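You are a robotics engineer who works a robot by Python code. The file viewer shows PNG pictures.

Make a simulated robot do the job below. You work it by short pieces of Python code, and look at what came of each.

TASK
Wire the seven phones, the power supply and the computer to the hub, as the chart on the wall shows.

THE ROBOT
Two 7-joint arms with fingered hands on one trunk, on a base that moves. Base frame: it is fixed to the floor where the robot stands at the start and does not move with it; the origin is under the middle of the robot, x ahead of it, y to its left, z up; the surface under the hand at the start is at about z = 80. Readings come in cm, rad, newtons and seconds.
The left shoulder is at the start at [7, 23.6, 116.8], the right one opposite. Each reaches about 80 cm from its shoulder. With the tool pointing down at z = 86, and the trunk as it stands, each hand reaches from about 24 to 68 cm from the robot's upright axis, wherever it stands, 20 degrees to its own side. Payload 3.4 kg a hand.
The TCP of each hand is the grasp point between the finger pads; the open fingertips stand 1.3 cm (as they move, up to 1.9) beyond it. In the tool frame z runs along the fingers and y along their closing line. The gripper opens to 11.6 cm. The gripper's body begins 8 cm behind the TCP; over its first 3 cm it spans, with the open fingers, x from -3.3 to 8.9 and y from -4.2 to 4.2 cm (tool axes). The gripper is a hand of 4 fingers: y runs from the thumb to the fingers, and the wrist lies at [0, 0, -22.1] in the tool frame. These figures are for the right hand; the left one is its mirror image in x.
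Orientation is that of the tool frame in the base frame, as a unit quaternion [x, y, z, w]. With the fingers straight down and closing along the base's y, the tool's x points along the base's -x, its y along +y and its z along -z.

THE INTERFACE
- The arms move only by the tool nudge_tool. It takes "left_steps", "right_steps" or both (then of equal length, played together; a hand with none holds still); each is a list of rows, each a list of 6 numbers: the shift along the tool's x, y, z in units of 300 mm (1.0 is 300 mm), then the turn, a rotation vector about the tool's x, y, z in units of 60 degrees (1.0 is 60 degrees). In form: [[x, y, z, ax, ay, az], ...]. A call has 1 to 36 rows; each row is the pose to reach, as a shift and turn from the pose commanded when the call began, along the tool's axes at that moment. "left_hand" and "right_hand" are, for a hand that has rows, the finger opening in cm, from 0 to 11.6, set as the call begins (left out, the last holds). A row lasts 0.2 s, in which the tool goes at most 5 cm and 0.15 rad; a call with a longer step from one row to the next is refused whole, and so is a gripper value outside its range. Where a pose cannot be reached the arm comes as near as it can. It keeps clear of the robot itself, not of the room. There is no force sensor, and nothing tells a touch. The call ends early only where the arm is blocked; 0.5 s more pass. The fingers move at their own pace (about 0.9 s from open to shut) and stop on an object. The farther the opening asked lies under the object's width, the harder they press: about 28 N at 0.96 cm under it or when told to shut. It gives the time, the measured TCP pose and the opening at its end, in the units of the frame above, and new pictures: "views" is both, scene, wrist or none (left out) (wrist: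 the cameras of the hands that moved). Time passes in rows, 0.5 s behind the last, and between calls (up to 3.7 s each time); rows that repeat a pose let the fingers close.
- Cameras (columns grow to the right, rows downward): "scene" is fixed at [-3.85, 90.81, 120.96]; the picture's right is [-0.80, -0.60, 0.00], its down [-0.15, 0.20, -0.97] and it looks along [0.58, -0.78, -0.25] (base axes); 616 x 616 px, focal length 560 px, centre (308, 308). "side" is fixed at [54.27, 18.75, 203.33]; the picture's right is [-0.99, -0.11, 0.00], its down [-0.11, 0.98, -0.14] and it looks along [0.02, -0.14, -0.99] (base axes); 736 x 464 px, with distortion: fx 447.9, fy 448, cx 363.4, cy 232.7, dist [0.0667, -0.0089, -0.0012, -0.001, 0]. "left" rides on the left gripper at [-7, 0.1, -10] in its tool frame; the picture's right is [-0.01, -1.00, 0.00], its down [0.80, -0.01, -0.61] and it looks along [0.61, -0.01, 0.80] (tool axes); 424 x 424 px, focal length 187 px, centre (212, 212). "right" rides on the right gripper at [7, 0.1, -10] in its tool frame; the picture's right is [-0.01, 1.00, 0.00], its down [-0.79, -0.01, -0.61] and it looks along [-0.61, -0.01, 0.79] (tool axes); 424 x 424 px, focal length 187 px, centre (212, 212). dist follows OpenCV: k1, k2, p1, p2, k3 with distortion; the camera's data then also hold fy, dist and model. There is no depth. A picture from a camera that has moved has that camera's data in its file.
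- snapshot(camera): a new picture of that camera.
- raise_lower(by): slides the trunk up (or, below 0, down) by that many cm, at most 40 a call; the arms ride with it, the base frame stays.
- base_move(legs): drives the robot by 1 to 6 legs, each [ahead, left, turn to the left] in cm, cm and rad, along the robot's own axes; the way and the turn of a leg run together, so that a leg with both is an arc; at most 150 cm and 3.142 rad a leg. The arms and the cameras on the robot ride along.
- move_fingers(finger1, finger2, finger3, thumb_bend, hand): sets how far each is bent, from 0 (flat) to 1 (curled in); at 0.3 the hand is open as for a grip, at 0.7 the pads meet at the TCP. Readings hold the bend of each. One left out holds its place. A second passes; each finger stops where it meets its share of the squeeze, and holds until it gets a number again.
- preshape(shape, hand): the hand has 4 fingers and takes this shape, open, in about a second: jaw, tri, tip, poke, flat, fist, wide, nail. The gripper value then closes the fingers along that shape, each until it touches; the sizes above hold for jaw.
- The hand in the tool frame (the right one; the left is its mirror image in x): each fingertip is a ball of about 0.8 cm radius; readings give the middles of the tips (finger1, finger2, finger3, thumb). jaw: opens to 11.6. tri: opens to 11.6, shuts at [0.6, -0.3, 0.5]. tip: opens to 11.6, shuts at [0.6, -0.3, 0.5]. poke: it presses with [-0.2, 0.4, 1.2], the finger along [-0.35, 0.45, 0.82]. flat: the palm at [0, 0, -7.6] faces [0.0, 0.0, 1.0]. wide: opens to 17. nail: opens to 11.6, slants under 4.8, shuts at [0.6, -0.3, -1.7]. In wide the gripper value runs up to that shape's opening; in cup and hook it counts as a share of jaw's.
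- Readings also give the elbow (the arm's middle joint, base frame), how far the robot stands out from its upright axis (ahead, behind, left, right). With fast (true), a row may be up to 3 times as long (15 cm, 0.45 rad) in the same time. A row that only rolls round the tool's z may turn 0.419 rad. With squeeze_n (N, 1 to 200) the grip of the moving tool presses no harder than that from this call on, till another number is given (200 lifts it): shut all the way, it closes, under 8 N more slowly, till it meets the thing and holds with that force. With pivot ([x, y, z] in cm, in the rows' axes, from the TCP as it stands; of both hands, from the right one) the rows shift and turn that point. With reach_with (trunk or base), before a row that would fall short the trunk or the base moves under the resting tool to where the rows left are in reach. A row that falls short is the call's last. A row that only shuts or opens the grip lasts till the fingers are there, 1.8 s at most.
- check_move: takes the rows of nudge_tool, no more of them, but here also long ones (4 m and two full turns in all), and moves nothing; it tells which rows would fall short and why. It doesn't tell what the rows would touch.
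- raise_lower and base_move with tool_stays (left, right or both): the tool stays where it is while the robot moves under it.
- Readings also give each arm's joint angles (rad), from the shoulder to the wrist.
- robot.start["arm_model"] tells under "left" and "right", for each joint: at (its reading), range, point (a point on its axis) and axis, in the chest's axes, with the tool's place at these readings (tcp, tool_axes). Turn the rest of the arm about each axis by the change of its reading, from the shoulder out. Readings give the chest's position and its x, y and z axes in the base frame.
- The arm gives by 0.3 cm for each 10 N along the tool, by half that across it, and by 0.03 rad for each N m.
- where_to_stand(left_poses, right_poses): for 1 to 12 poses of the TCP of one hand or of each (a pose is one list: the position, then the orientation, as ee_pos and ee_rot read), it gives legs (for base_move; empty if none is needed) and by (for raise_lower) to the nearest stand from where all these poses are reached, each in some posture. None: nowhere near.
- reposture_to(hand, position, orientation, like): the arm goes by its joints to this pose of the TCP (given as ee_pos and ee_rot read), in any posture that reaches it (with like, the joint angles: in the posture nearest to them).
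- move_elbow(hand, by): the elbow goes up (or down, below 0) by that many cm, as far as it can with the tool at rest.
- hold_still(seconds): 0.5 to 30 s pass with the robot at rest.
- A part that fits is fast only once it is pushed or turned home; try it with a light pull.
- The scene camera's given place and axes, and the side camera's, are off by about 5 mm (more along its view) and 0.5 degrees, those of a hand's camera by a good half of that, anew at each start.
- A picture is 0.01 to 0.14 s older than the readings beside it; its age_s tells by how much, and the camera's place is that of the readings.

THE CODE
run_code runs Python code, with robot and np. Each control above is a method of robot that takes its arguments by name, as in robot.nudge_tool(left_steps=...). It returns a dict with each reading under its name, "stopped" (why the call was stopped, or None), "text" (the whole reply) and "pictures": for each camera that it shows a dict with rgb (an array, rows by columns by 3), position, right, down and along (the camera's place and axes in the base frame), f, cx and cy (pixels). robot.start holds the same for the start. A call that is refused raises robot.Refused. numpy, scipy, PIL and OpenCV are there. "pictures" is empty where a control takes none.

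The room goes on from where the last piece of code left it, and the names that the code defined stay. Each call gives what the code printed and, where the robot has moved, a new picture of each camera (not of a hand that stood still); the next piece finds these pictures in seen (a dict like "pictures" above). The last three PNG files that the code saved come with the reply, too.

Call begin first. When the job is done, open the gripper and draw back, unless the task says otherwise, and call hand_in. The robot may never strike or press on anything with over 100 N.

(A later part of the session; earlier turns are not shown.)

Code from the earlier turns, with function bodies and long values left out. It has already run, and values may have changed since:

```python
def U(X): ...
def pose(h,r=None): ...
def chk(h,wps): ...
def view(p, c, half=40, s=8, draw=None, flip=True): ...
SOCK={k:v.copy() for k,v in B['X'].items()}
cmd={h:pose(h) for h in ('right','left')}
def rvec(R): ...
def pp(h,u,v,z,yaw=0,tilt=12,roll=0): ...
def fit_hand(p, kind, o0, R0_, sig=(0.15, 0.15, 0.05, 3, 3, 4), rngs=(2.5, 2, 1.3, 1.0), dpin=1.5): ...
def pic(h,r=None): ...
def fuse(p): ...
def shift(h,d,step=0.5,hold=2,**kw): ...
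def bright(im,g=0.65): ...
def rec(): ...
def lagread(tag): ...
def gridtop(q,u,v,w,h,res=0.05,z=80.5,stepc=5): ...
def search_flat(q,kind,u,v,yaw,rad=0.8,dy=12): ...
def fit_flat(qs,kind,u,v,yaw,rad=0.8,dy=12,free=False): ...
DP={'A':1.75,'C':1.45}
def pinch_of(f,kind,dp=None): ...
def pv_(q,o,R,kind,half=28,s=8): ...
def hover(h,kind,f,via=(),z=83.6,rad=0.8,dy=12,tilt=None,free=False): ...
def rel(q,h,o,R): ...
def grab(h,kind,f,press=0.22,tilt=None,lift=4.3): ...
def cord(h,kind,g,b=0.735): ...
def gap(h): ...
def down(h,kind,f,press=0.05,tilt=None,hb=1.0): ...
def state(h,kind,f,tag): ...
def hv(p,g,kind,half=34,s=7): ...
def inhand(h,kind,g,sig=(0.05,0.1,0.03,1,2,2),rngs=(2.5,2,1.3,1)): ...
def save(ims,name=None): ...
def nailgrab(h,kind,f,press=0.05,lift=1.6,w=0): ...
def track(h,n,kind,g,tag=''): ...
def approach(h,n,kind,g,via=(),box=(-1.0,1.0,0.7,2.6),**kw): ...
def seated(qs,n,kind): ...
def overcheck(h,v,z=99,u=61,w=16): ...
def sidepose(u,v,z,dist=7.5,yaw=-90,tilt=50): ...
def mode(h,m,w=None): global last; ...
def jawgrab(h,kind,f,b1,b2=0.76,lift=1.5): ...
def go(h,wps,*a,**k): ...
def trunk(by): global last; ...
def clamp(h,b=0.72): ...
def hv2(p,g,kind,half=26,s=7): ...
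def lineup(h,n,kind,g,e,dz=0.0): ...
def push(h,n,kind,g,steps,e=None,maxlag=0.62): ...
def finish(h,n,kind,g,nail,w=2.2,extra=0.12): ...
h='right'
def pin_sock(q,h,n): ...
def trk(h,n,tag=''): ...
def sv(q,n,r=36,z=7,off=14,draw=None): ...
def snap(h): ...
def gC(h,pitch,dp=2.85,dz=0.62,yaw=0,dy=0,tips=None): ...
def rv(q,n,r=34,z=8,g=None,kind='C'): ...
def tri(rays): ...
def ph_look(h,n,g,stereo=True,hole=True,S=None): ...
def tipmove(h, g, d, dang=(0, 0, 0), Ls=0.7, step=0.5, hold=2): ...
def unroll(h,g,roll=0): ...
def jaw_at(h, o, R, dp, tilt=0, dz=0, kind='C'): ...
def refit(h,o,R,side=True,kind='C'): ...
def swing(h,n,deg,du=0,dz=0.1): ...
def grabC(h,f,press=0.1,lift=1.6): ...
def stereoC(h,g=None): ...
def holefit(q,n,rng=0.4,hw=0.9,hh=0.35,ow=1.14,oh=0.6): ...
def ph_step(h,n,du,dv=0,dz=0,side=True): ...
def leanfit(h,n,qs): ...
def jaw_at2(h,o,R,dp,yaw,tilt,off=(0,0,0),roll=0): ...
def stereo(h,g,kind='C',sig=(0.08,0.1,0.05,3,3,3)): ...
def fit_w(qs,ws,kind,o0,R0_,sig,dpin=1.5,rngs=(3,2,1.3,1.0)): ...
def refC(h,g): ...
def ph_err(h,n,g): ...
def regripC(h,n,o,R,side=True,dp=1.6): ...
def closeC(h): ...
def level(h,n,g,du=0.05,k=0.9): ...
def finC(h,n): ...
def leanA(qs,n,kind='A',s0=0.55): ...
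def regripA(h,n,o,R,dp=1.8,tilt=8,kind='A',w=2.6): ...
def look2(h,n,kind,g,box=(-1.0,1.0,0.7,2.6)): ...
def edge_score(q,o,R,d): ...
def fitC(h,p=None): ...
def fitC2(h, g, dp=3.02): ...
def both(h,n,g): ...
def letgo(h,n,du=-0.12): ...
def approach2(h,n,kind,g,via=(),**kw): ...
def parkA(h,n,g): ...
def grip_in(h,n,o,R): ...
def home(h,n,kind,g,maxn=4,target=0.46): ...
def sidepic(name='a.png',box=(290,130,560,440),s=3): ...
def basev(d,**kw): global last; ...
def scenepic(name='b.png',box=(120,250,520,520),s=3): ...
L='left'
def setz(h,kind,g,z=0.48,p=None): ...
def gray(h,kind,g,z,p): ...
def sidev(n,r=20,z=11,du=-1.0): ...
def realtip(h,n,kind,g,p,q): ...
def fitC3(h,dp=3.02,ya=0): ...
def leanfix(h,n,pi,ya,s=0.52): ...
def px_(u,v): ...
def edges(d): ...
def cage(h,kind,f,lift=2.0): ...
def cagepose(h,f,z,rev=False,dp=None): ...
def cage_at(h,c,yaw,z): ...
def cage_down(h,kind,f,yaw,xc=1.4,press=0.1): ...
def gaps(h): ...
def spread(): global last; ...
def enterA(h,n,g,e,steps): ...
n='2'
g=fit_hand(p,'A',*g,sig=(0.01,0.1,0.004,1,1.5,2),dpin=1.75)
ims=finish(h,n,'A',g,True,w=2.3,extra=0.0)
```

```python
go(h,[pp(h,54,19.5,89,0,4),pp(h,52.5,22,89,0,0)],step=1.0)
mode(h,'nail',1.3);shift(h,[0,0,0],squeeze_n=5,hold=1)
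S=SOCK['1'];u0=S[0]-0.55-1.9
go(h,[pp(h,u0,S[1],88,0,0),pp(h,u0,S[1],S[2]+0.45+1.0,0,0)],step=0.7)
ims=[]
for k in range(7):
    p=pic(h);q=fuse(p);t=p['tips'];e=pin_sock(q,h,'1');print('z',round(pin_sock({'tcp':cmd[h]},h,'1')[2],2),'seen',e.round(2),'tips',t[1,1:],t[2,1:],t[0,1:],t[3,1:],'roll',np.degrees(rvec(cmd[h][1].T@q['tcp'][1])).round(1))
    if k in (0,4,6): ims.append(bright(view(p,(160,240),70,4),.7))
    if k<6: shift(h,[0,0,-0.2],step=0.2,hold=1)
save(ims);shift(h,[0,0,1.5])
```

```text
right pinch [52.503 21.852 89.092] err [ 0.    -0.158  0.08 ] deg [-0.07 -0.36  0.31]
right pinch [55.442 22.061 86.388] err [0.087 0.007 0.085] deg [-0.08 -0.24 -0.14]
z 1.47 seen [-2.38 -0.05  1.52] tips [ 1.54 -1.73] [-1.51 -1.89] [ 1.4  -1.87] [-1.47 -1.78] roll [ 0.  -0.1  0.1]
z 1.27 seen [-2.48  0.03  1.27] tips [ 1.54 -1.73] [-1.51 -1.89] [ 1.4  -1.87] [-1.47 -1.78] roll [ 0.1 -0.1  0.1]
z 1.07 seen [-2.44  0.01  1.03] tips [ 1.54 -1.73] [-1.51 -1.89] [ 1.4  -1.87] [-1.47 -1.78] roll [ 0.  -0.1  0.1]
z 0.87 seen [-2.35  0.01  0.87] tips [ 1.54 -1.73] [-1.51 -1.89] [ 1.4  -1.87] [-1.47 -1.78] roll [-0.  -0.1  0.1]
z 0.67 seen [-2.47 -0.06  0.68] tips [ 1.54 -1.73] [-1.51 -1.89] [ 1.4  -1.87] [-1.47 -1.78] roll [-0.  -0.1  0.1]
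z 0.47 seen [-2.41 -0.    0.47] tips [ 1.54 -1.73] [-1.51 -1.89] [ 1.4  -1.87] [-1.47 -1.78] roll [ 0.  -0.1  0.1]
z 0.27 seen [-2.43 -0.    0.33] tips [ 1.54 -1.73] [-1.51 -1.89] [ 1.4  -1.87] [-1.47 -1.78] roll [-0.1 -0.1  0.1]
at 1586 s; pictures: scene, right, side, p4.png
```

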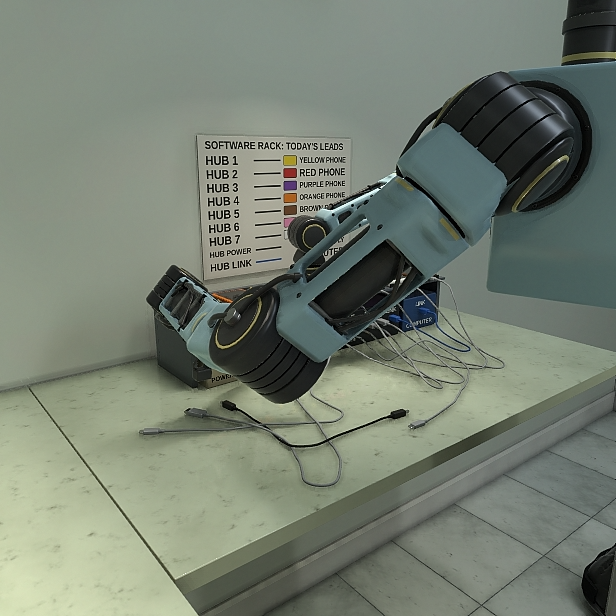

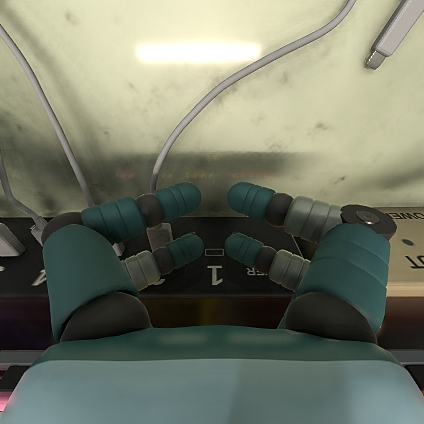

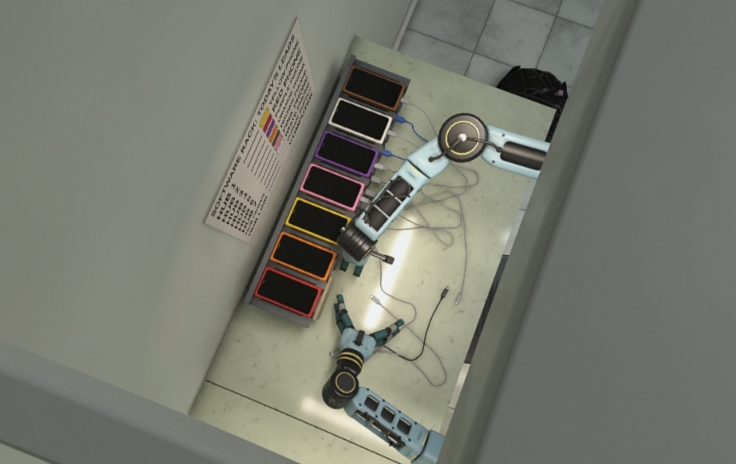

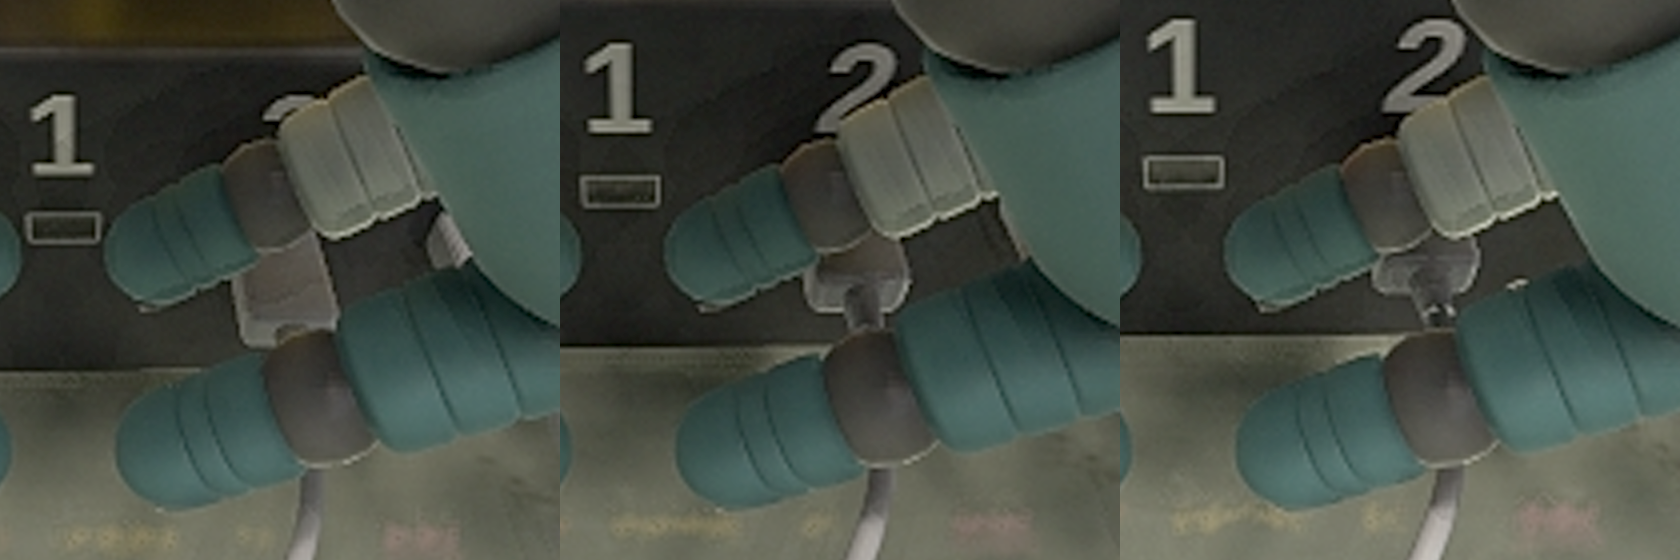

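```python
import inspect
print(h,L,DP, U(pose(h)[0]).round(2),U(pose(L)[0]).round(2))
cmd[L]=pose(L);cmd[h]=pose(h)
shift(h,[-3,0,2],step=1)
print(chk(L,[sidepose(44,26,94,16),pp(L,40,56,102,-70,30),pp(L,32,56,106,0,20)]))
go(L,[sidepose(44,26,94,16),pp(L,40,56,102,-70,30)],astep=0.14)
go(L,[pp(L,32,56,106,0,20)],astep=0.14)
go(h,[pp(h,44,26,96,10,0)],astep=0.14)
print(U(pose(h)[0]).round(2),U(pose(L)[0]).round(2))
```

```text
right left {'A': 1.75, 'C': 2.85, 'B': 1.6, 'D': -0.62} [53.55 22.13 84.92] [45.15 35.82 87.25]
every row is in reach
left fingertips at the last pose, as now bent (base frame): [[40.0, 38.6, 105.6], [43.4, 37.7, 106.9], [47.8, 53.5, 106.8], [44.3, 54.4, 105.5]]
left pinch [ 39.953  56.342 102.21 ] err [-0.056  0.337  0.206] deg [-0.16  0.11  0.26]
left pinch [ 31.902  56.078 106.074] err [-0.097  0.076  0.065] deg [-0.14 -0.26  0.04]
right pinch [44.072 26.039 96.   ] err [0.073 0.036 0.   ] deg [-0.11 -0.03 -0.02]
[42.2  25.71 94.32] [ 29.99  56.08 105.79]
at 1594 s; pictures: scene, right, left, side
```

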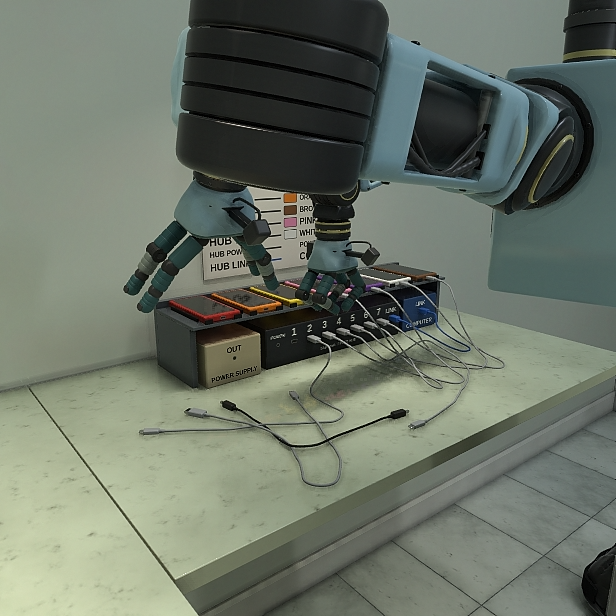

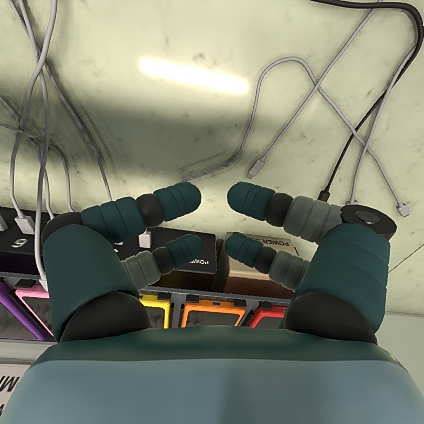

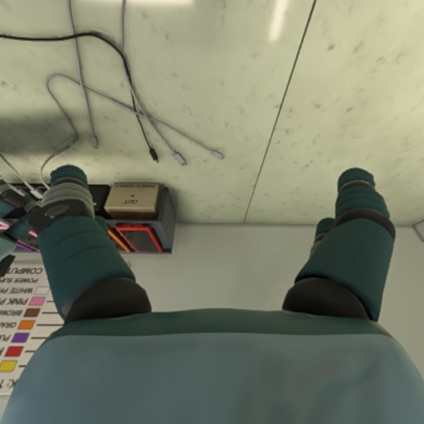

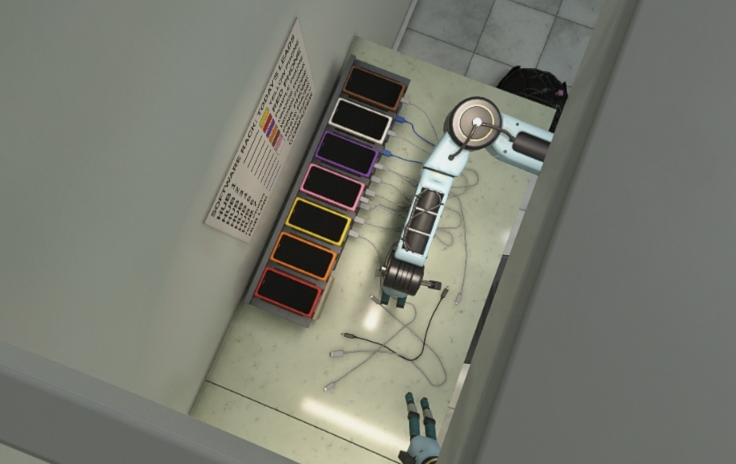

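```python
basev(13)
print(U(pose(h)[0]).round(2),U(pose(L)[0]).round(2))
mode(h,'nail',2.6);DP['A']=1.8
go(h,[pp(h,44,42,98,10,0)],astep=0.14)
q=fuse(pic(h))
save([bright(gridtop(q,37,42,48,40,0.04,z=80.4),.8)])
```

```text
base [  0.41  31.13 122.12] None
[42.16 38.39 94.31] [ 30.09  68.8  106.  ]
right pinch [44.106 42.182 98.186] err [0.103 0.178 0.19 ] deg [-0.14  0.09 -0.02]
at 1601 s; pictures: scene, right, left, side, p5.png
```

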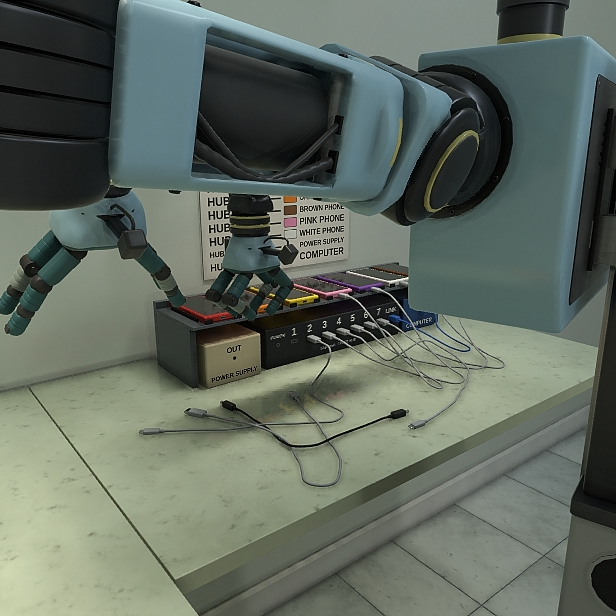

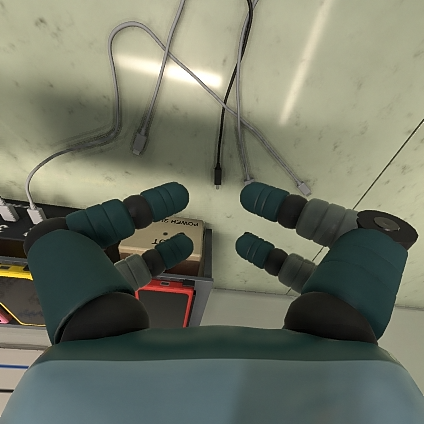

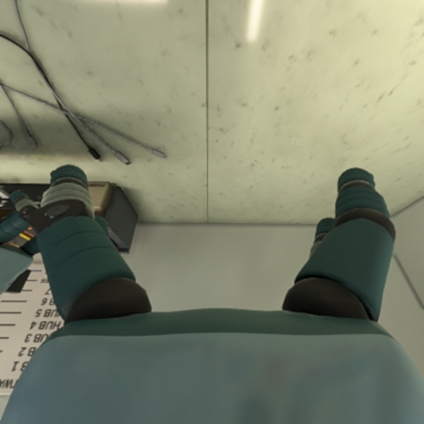

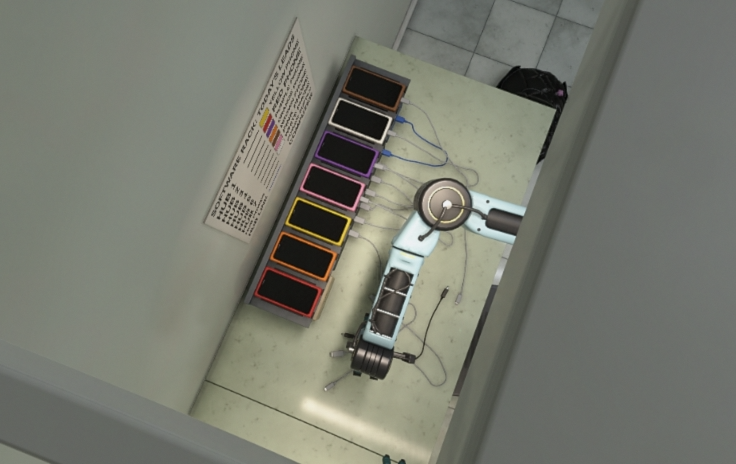

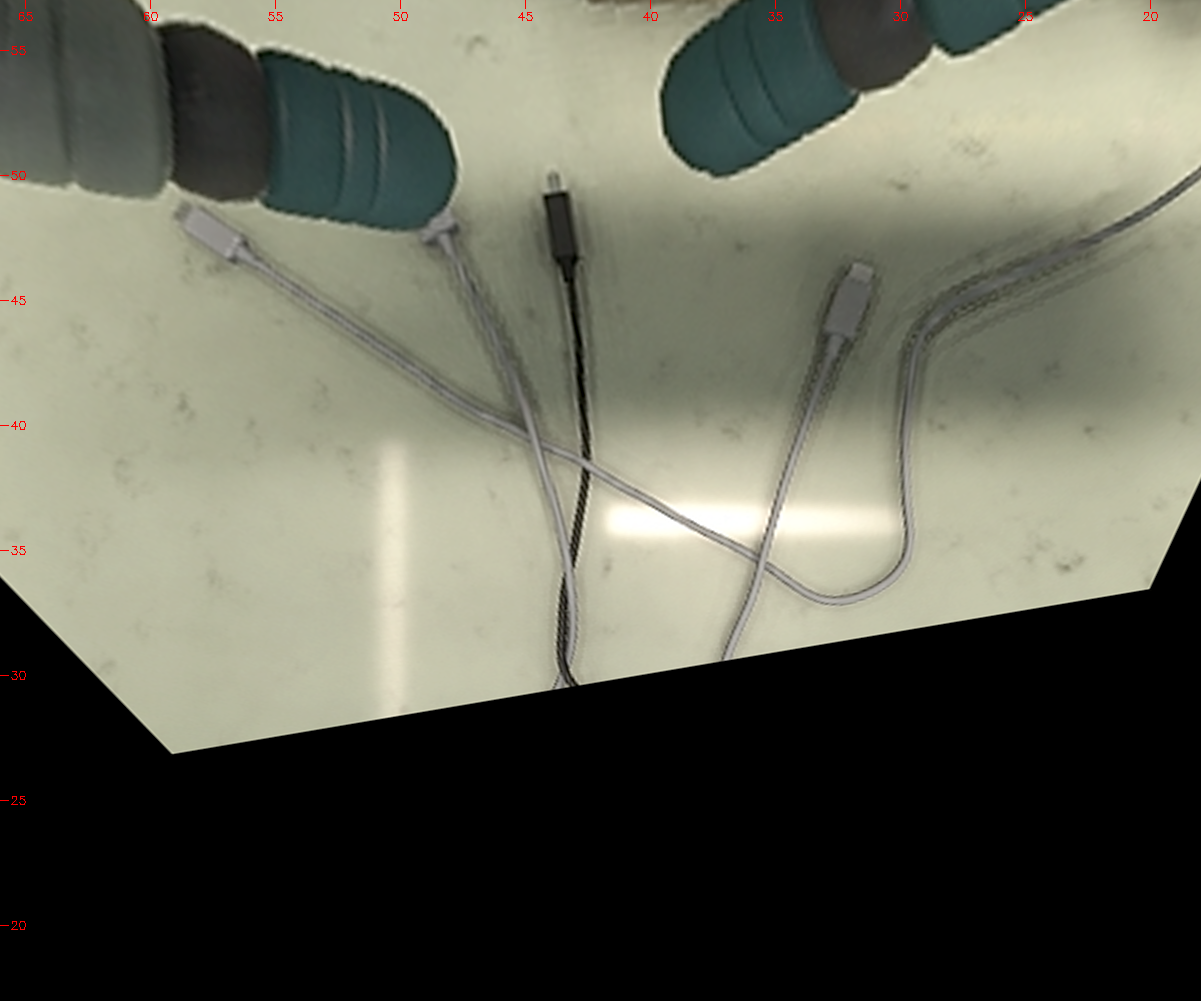

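```python
f=np.array([50,49.7,27.])
print(chk(h,[pp(h,*pinch_of(f,'A'),87,27,0),pp(h,*pinch_of(f,'A'),81,27,0)]))
f=hover(h,'A',f,[],z=83.5,tilt=0,rad=0.6,dy=8)
```

```text
every row is in reach
right fingertips at the last pose, as now bent (base frame): [[55.5, 35.4, 81.0], [59.3, 36.1, 80.9], [60.1, 32.0, 81.0], [56.4, 31.2, 80.9]]
right pinch [48.364 49.103 83.387] err [-0.039  0.226 -0.11 ] deg [ 0.17  0.19 -0.04]
plug [49.86 49.54 28.42] moved [-0.14 -0.16  1.42]
at 1603 s; pictures: scene, right, side, p6.png
```

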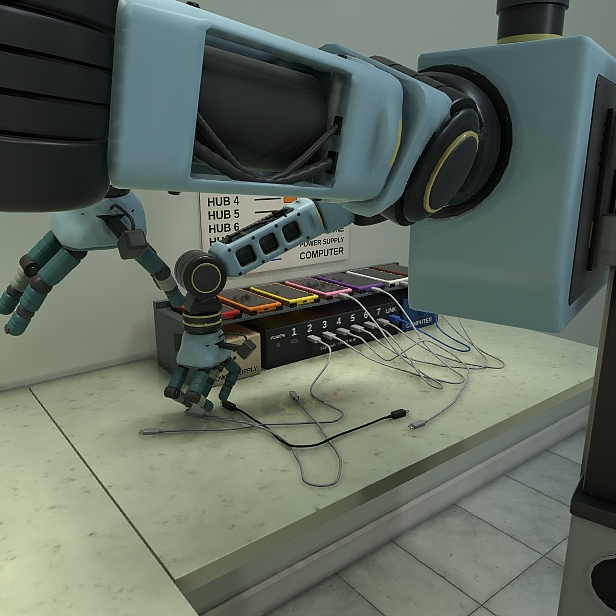

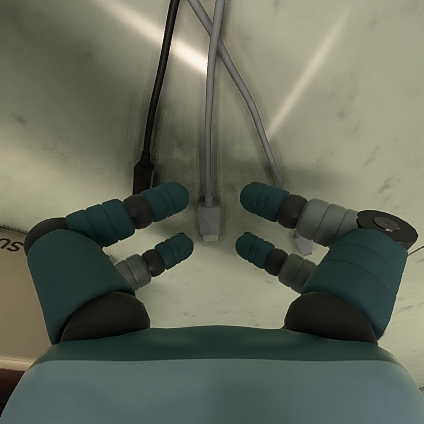

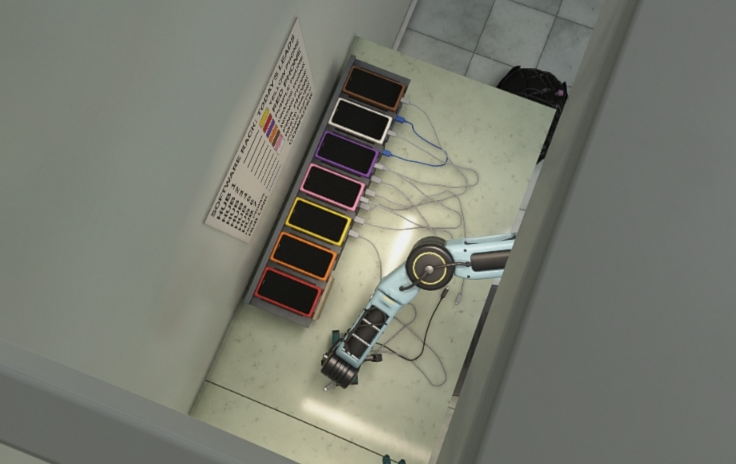

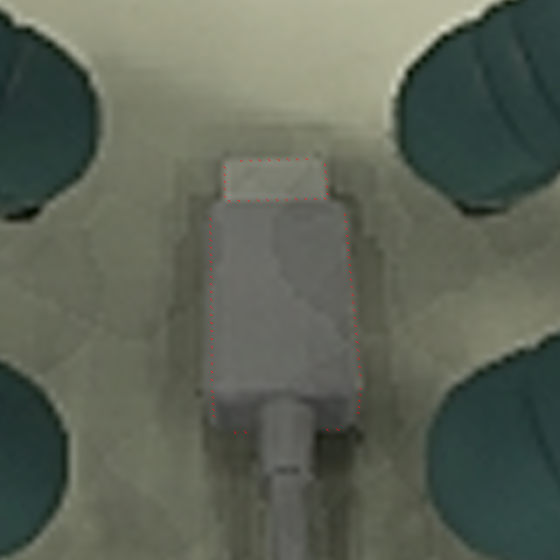

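```python
g,ims=nailgrab(h,'A',f,press=0.15,lift=1.0)
g,im=setz(h,'A',g,z=0.45)
save(ims+[im])
```

```text
pinch in plug frame [-1.49  0.05  1.25] yaw 27.9
down [-1.95 -0.02  0.31] read-cmd z 0.08
shut [ 1.43 -1.8  -1.37 -1.86] [ 0.76 -1.79 -0.55 -1.66]
in hand: shift [-0.045  0.005  0.023] roll,pitch,yaw [ 3.   0.7 -0.6] n 59 med px 0.1
  pinch in plug [-1.91  0.03  0.43] gaps 1.2 -0.29 pitch in hand 0.6
in hand: shift [-0.004 -0.     0.   ] roll,pitch,yaw [ 0.2 -0.2  0. ] n 59 med px 0.1
in hand: shift [-0.  0.  0.] roll,pitch,yaw [ 0.1 -0.   0. ] n 59 med px 0.1
  pinch in plug [-1.92  0.03  0.45] gaps 1.2 -0.29 pitch in hand 0.4
at 1609 s; pictures: scene, right, side, p0.png
```

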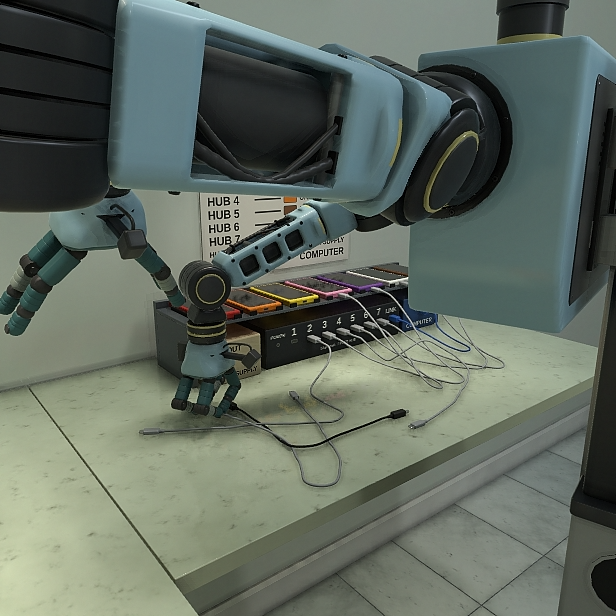

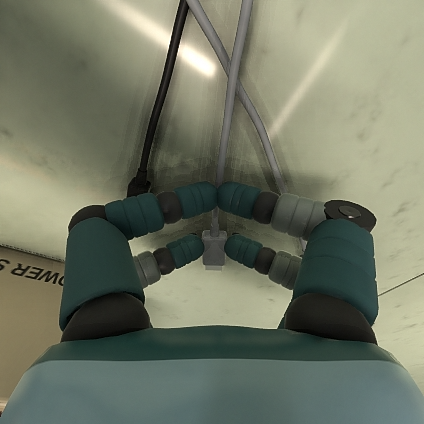

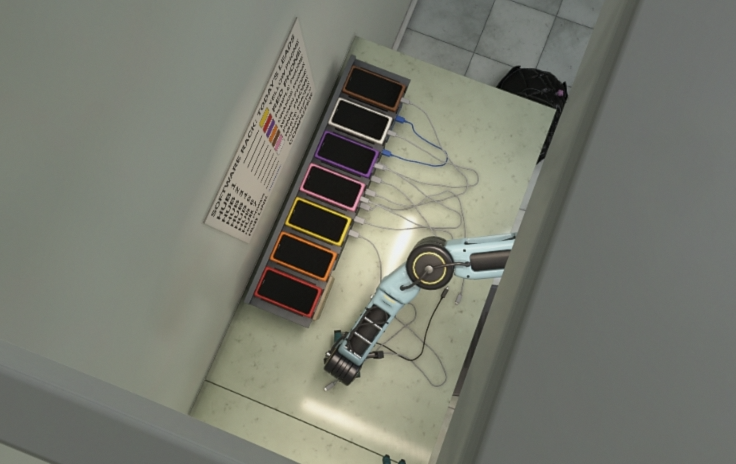

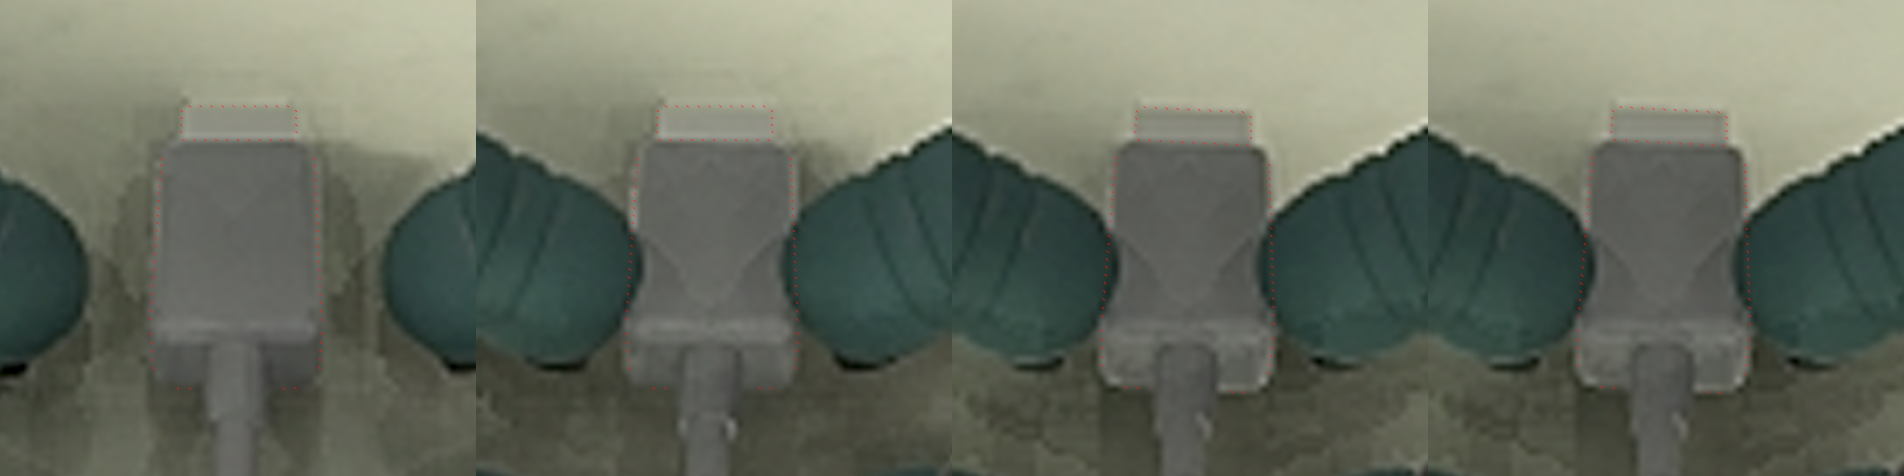

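```python
def chkgrip(h,kind,g):
    p=pic(h);g2=fit_hand(p,kind,*g,sig=(0.05,0.1,0.004,2,2,2),dpin=DP[kind],rngs=(2.5,2,1.3,1));t=p['tips'];print('  gaps',round(t[1,1]-t[2,1]-1.6,2),round(t[0,1]-t[3,1]-1.6,2),'pinch in plug',(g2[1].T@((t[1]+t[2])/2-g2[0])).round(2))
    return g2,hv(p,g2,kind)
go(h,[pp(h,48.3,48.3,83.0,24,0),pp(h,49.5,43,83.2,5,0),pp(h,49.5,38,83.2,-8,0)],step=1.0,astep=0.06)
g,im=chkgrip(h,'A',g);save([im])
```

```text
right pinch [49.533 38.085 83.326] err [0.037 0.073 0.12 ] deg [-0.34 -0.14  0.06]
in hand: shift [0.001 0.004 0.   ] roll,pitch,yaw [-0.2  0.5  0.2] n 58 med px 0.18
  gaps 1.2 -0.29 pinch in plug [-1.93  0.02  0.45]
at 1612 s; pictures: scene, right, side, p1.png
```

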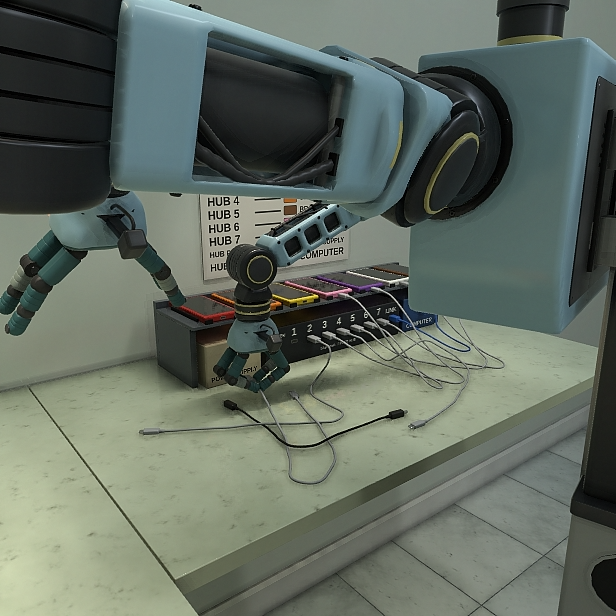

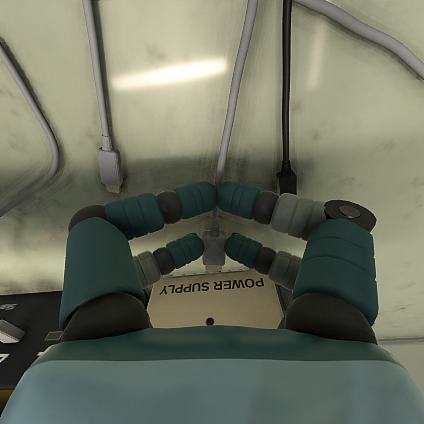

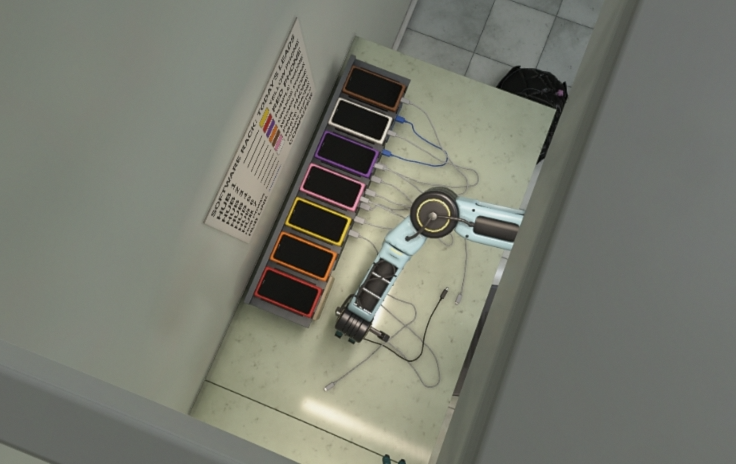

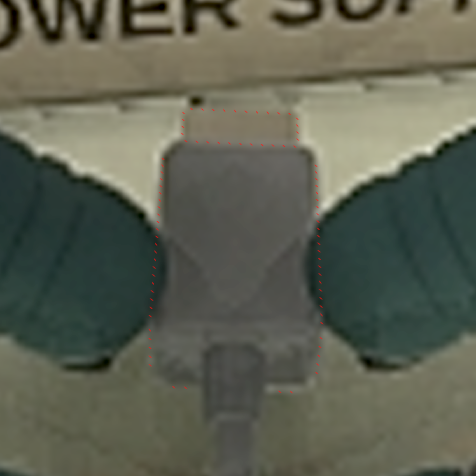

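```python
n='1'
go(h,[pp(h,50.5,32,83.6,-20,0),pp(h,51.8,27,85.0,-25,0),pp(h,52.6,21.5,86.0,-25,0),pp(h,52.0,22.0,85.7,-8,0)],step=0.9,astep=0.06)
g,im=chkgrip(h,'A',g);save([im])
```

```text
right pinch [52.096 21.844 85.735] err [ 0.093 -0.147  0.04 ] deg [ 0.11  0.12 -0.19]
in hand: shift [ 0.027 -0.013  0.001] roll,pitch,yaw [ 0.2 -0.  -0.2] n 51 med px 0.26
  gaps 1.2 -0.29 pinch in plug [-1.95  0.04  0.45]
at 1618 s; pictures: scene, right, side, p2.png
```

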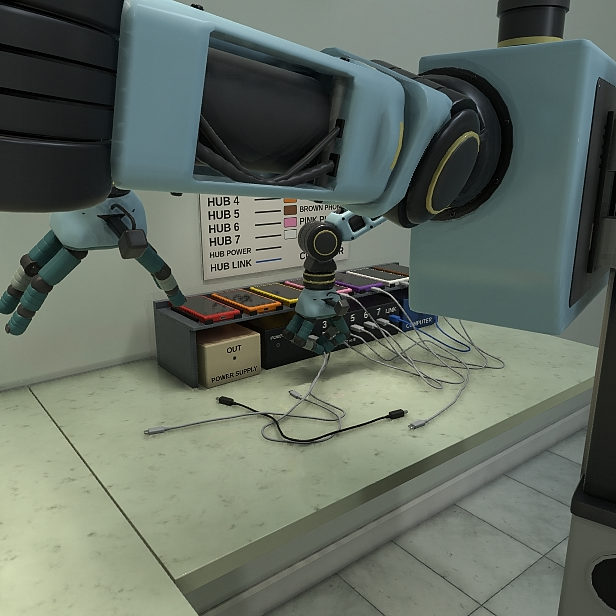

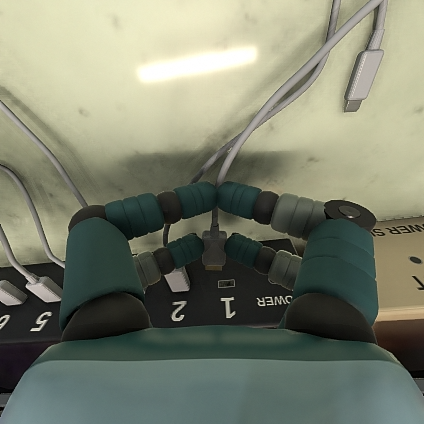

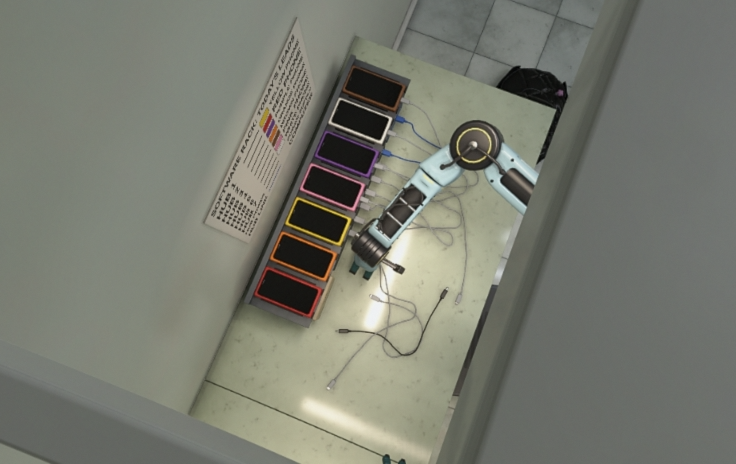

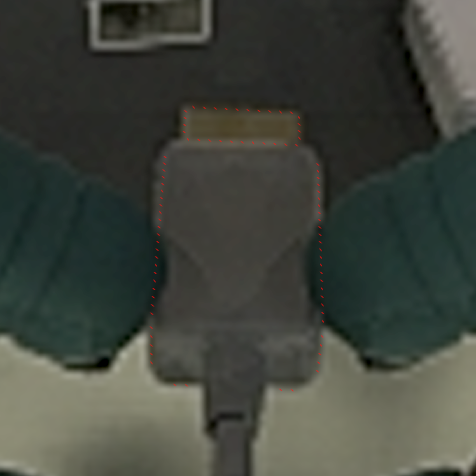

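```python
w_=[pp(L,40,56,102,-70,30),sidepose(44,24,93,16),sidepose(45.3,22,88.5,14)]
print(chk(L,w_))
```

```text
every row is in reach
left fingertips at the last pose, as now bent (base frame): [[45.8, 26.3, 86.3], [45.2, 23.9, 89.2], [61.0, 19.5, 89.2], [61.6, 21.9, 86.3]]
at 1618 s; pictures: scene, side
```

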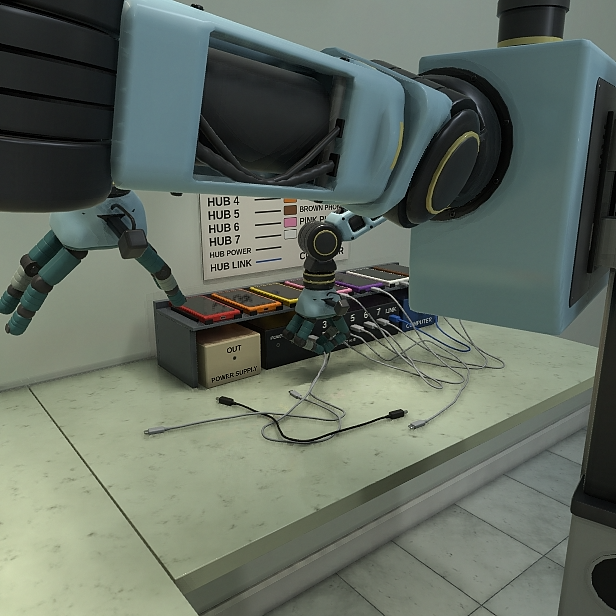

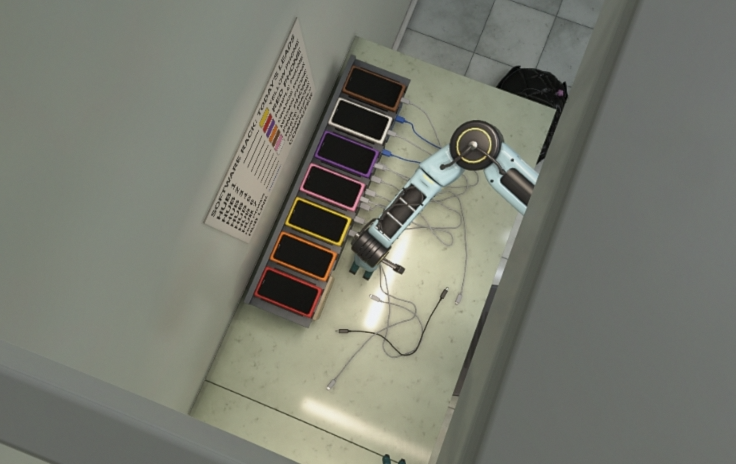

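```python
go(L,w_[:1],astep=0.14);go(L,w_[1:],astep=0.14)
g,e,im=approach2(h,n,'A',g)
save([im,sidev(n)])
```

```text
left pinch [ 39.963  56.132 101.841] err [-0.031  0.136 -0.154] deg [ 0.16  0.   -0.19]
left pinch [45.254 34.426 88.721] err [-0.045 -0.035  0.03 ] deg [-0.19  0.15 -0.17]
right pinch [53.579 22.029 85.11 ] err [-0.046 -0.04  -0.038] deg [ 0.17 -0.08 -0.19]
in hand: shift [-0.001  0.034 -0.   ] roll,pitch,yaw [-0.6  0.4 -0.1] n 51 med px 0.18
  gaps 1.2 -0.29 pinch in plug [-1.96 -0.    0.45]
 tip vs 1: seen [-1.28 -0.09 -0.02] read [-1.29 -0.   -0.04] cmd [-1.31  0.02 -0.03] ang [-0.5  0.4 -0.2] r2 0.78
at 1626 s; pictures: scene, right, left, side, p3.png
```

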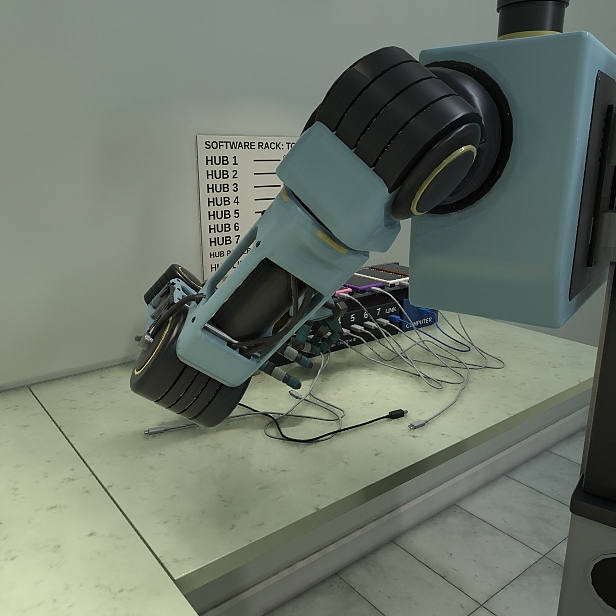

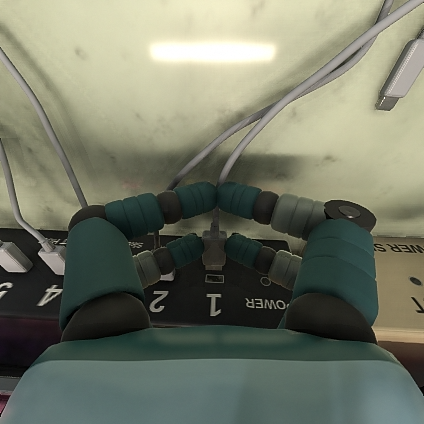

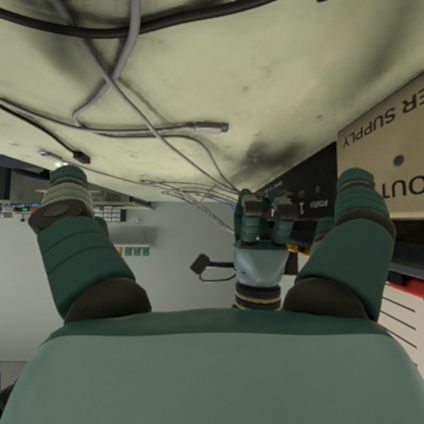

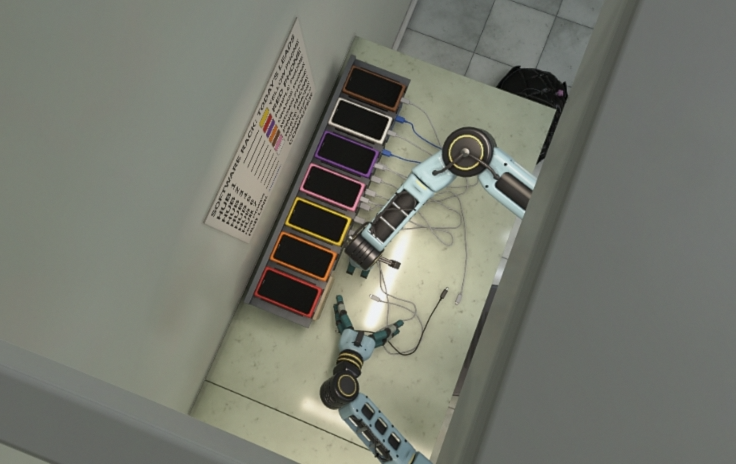

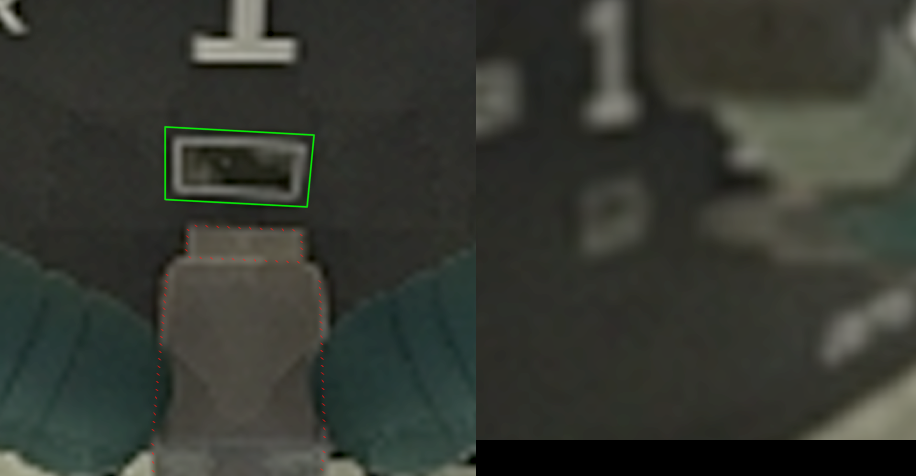

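```python
e,im=lineup(h,n,'A',g,e,0.0);save([im,sidev(n)])
```

```text
gap tip seen [-0.66  0.11 -0.04] cmd [-0.63  0.11 -0.  ] lag [0.03 0.   0.04] m 0.98
gap tip seen [-0.13 -0.   -0.05] cmd [-0.17  0.02  0.03] lag [-0.03  0.02  0.08] m 0.98
at 1627 s; pictures: scene, right, side, p4.png
```

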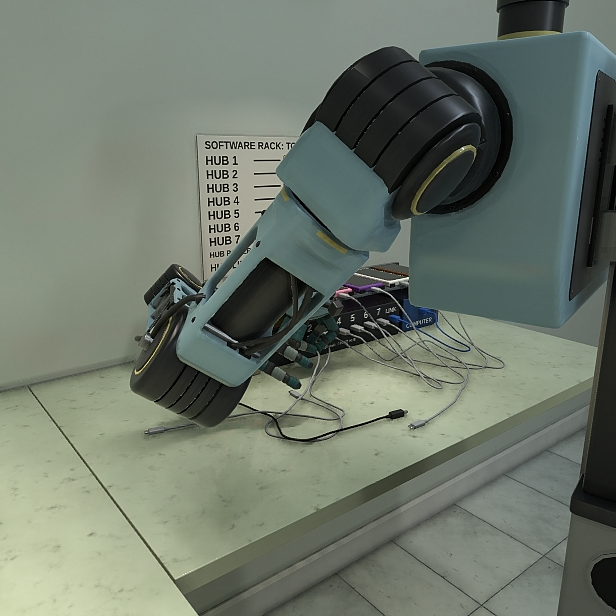

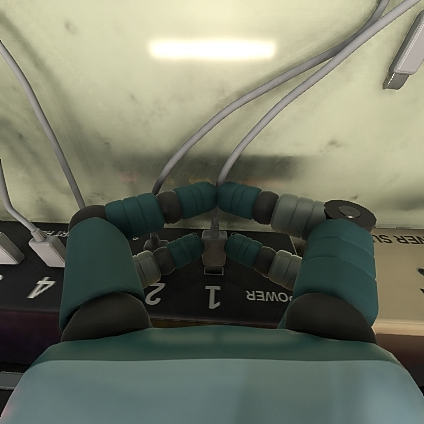

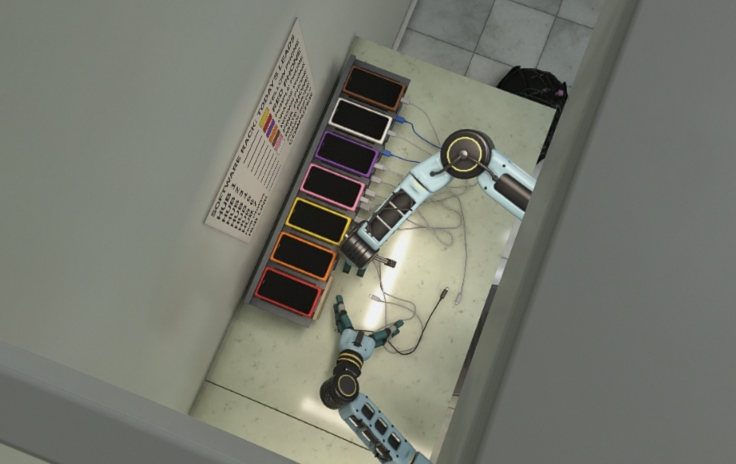

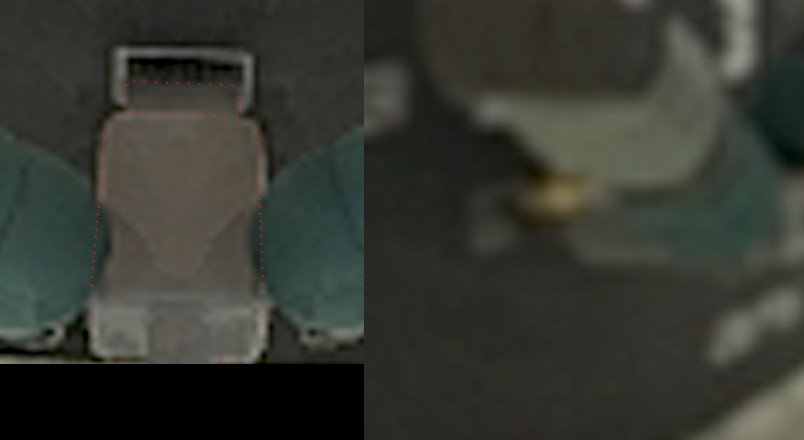

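```python
shift(h,[0,0,0.05])
ims=push(h,n,'A',g,[0.2,0.16],None);save(ims+[sidev(n)])
```

```text
push tip seen [-0.05 -0.01  0.14] cmd [0.03 0.02 0.08] lag [ 0.08  0.03 -0.06] m 0.98
push tip seen [ 0.09 -0.01  0.12] cmd [0.19 0.02 0.08] lag [ 0.1   0.03 -0.04] m 0.99
at 1629 s; pictures: scene, right, side, p5.png
```

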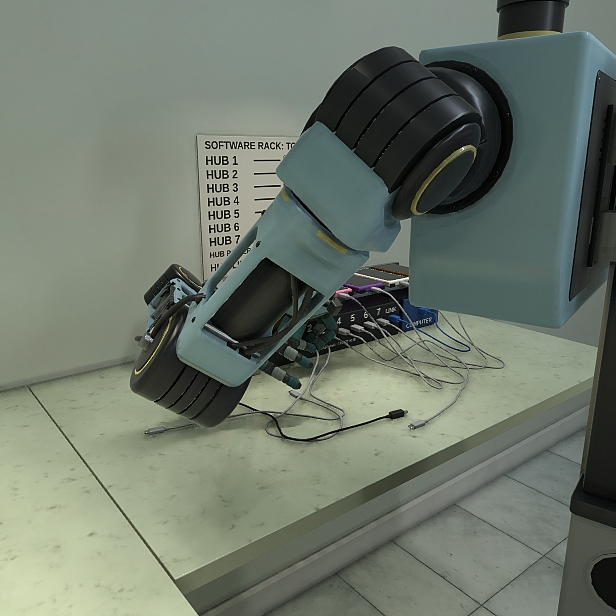

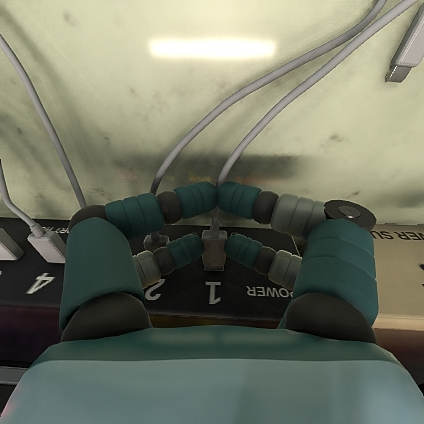

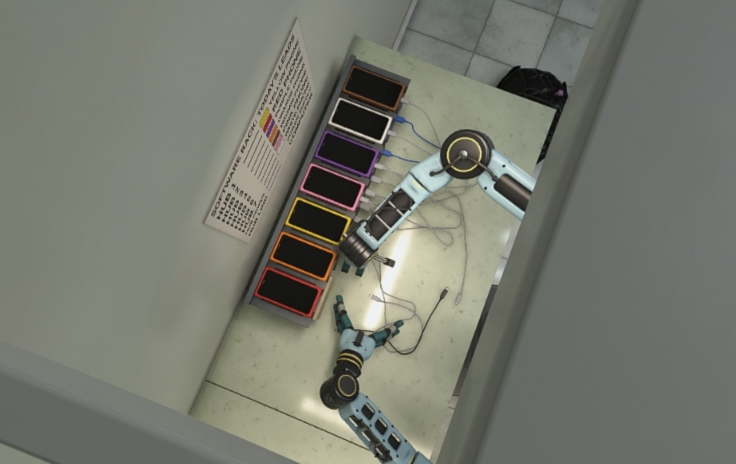

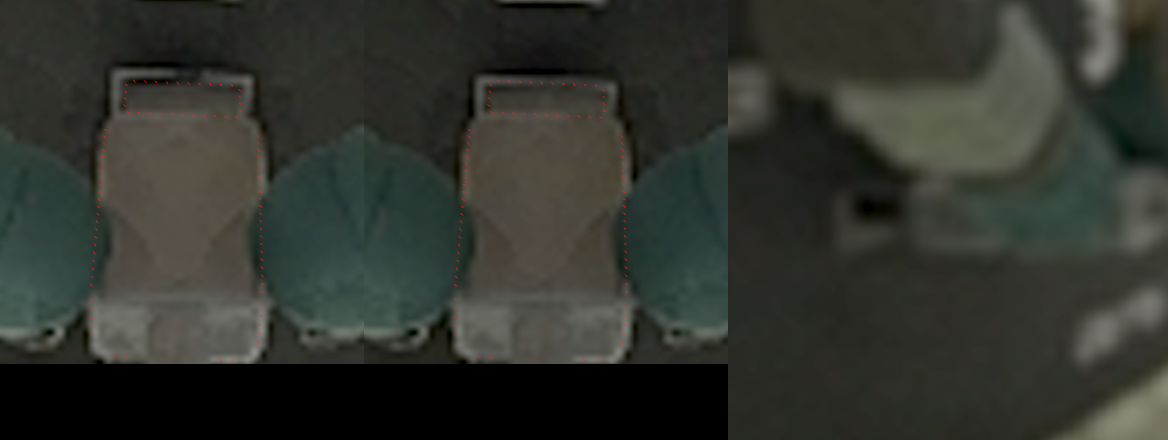

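```python
shift(h,[0,0,-0.08])
ims=push(h,n,'A',g,[0.14,0.14],None);save(ims+[sidev(n)])
```

```text
push tip seen [ 0.2  -0.02  0.05] cmd [ 0.33  0.02 -0.  ] lag [ 0.13  0.04 -0.05] m 0.98
push tip seen [0.29 0.02 0.03] cmd [ 0.47  0.02 -0.  ] lag [ 0.18  0.01 -0.03] m 0.96
at 1631 s; pictures: scene, side, p6.png
```

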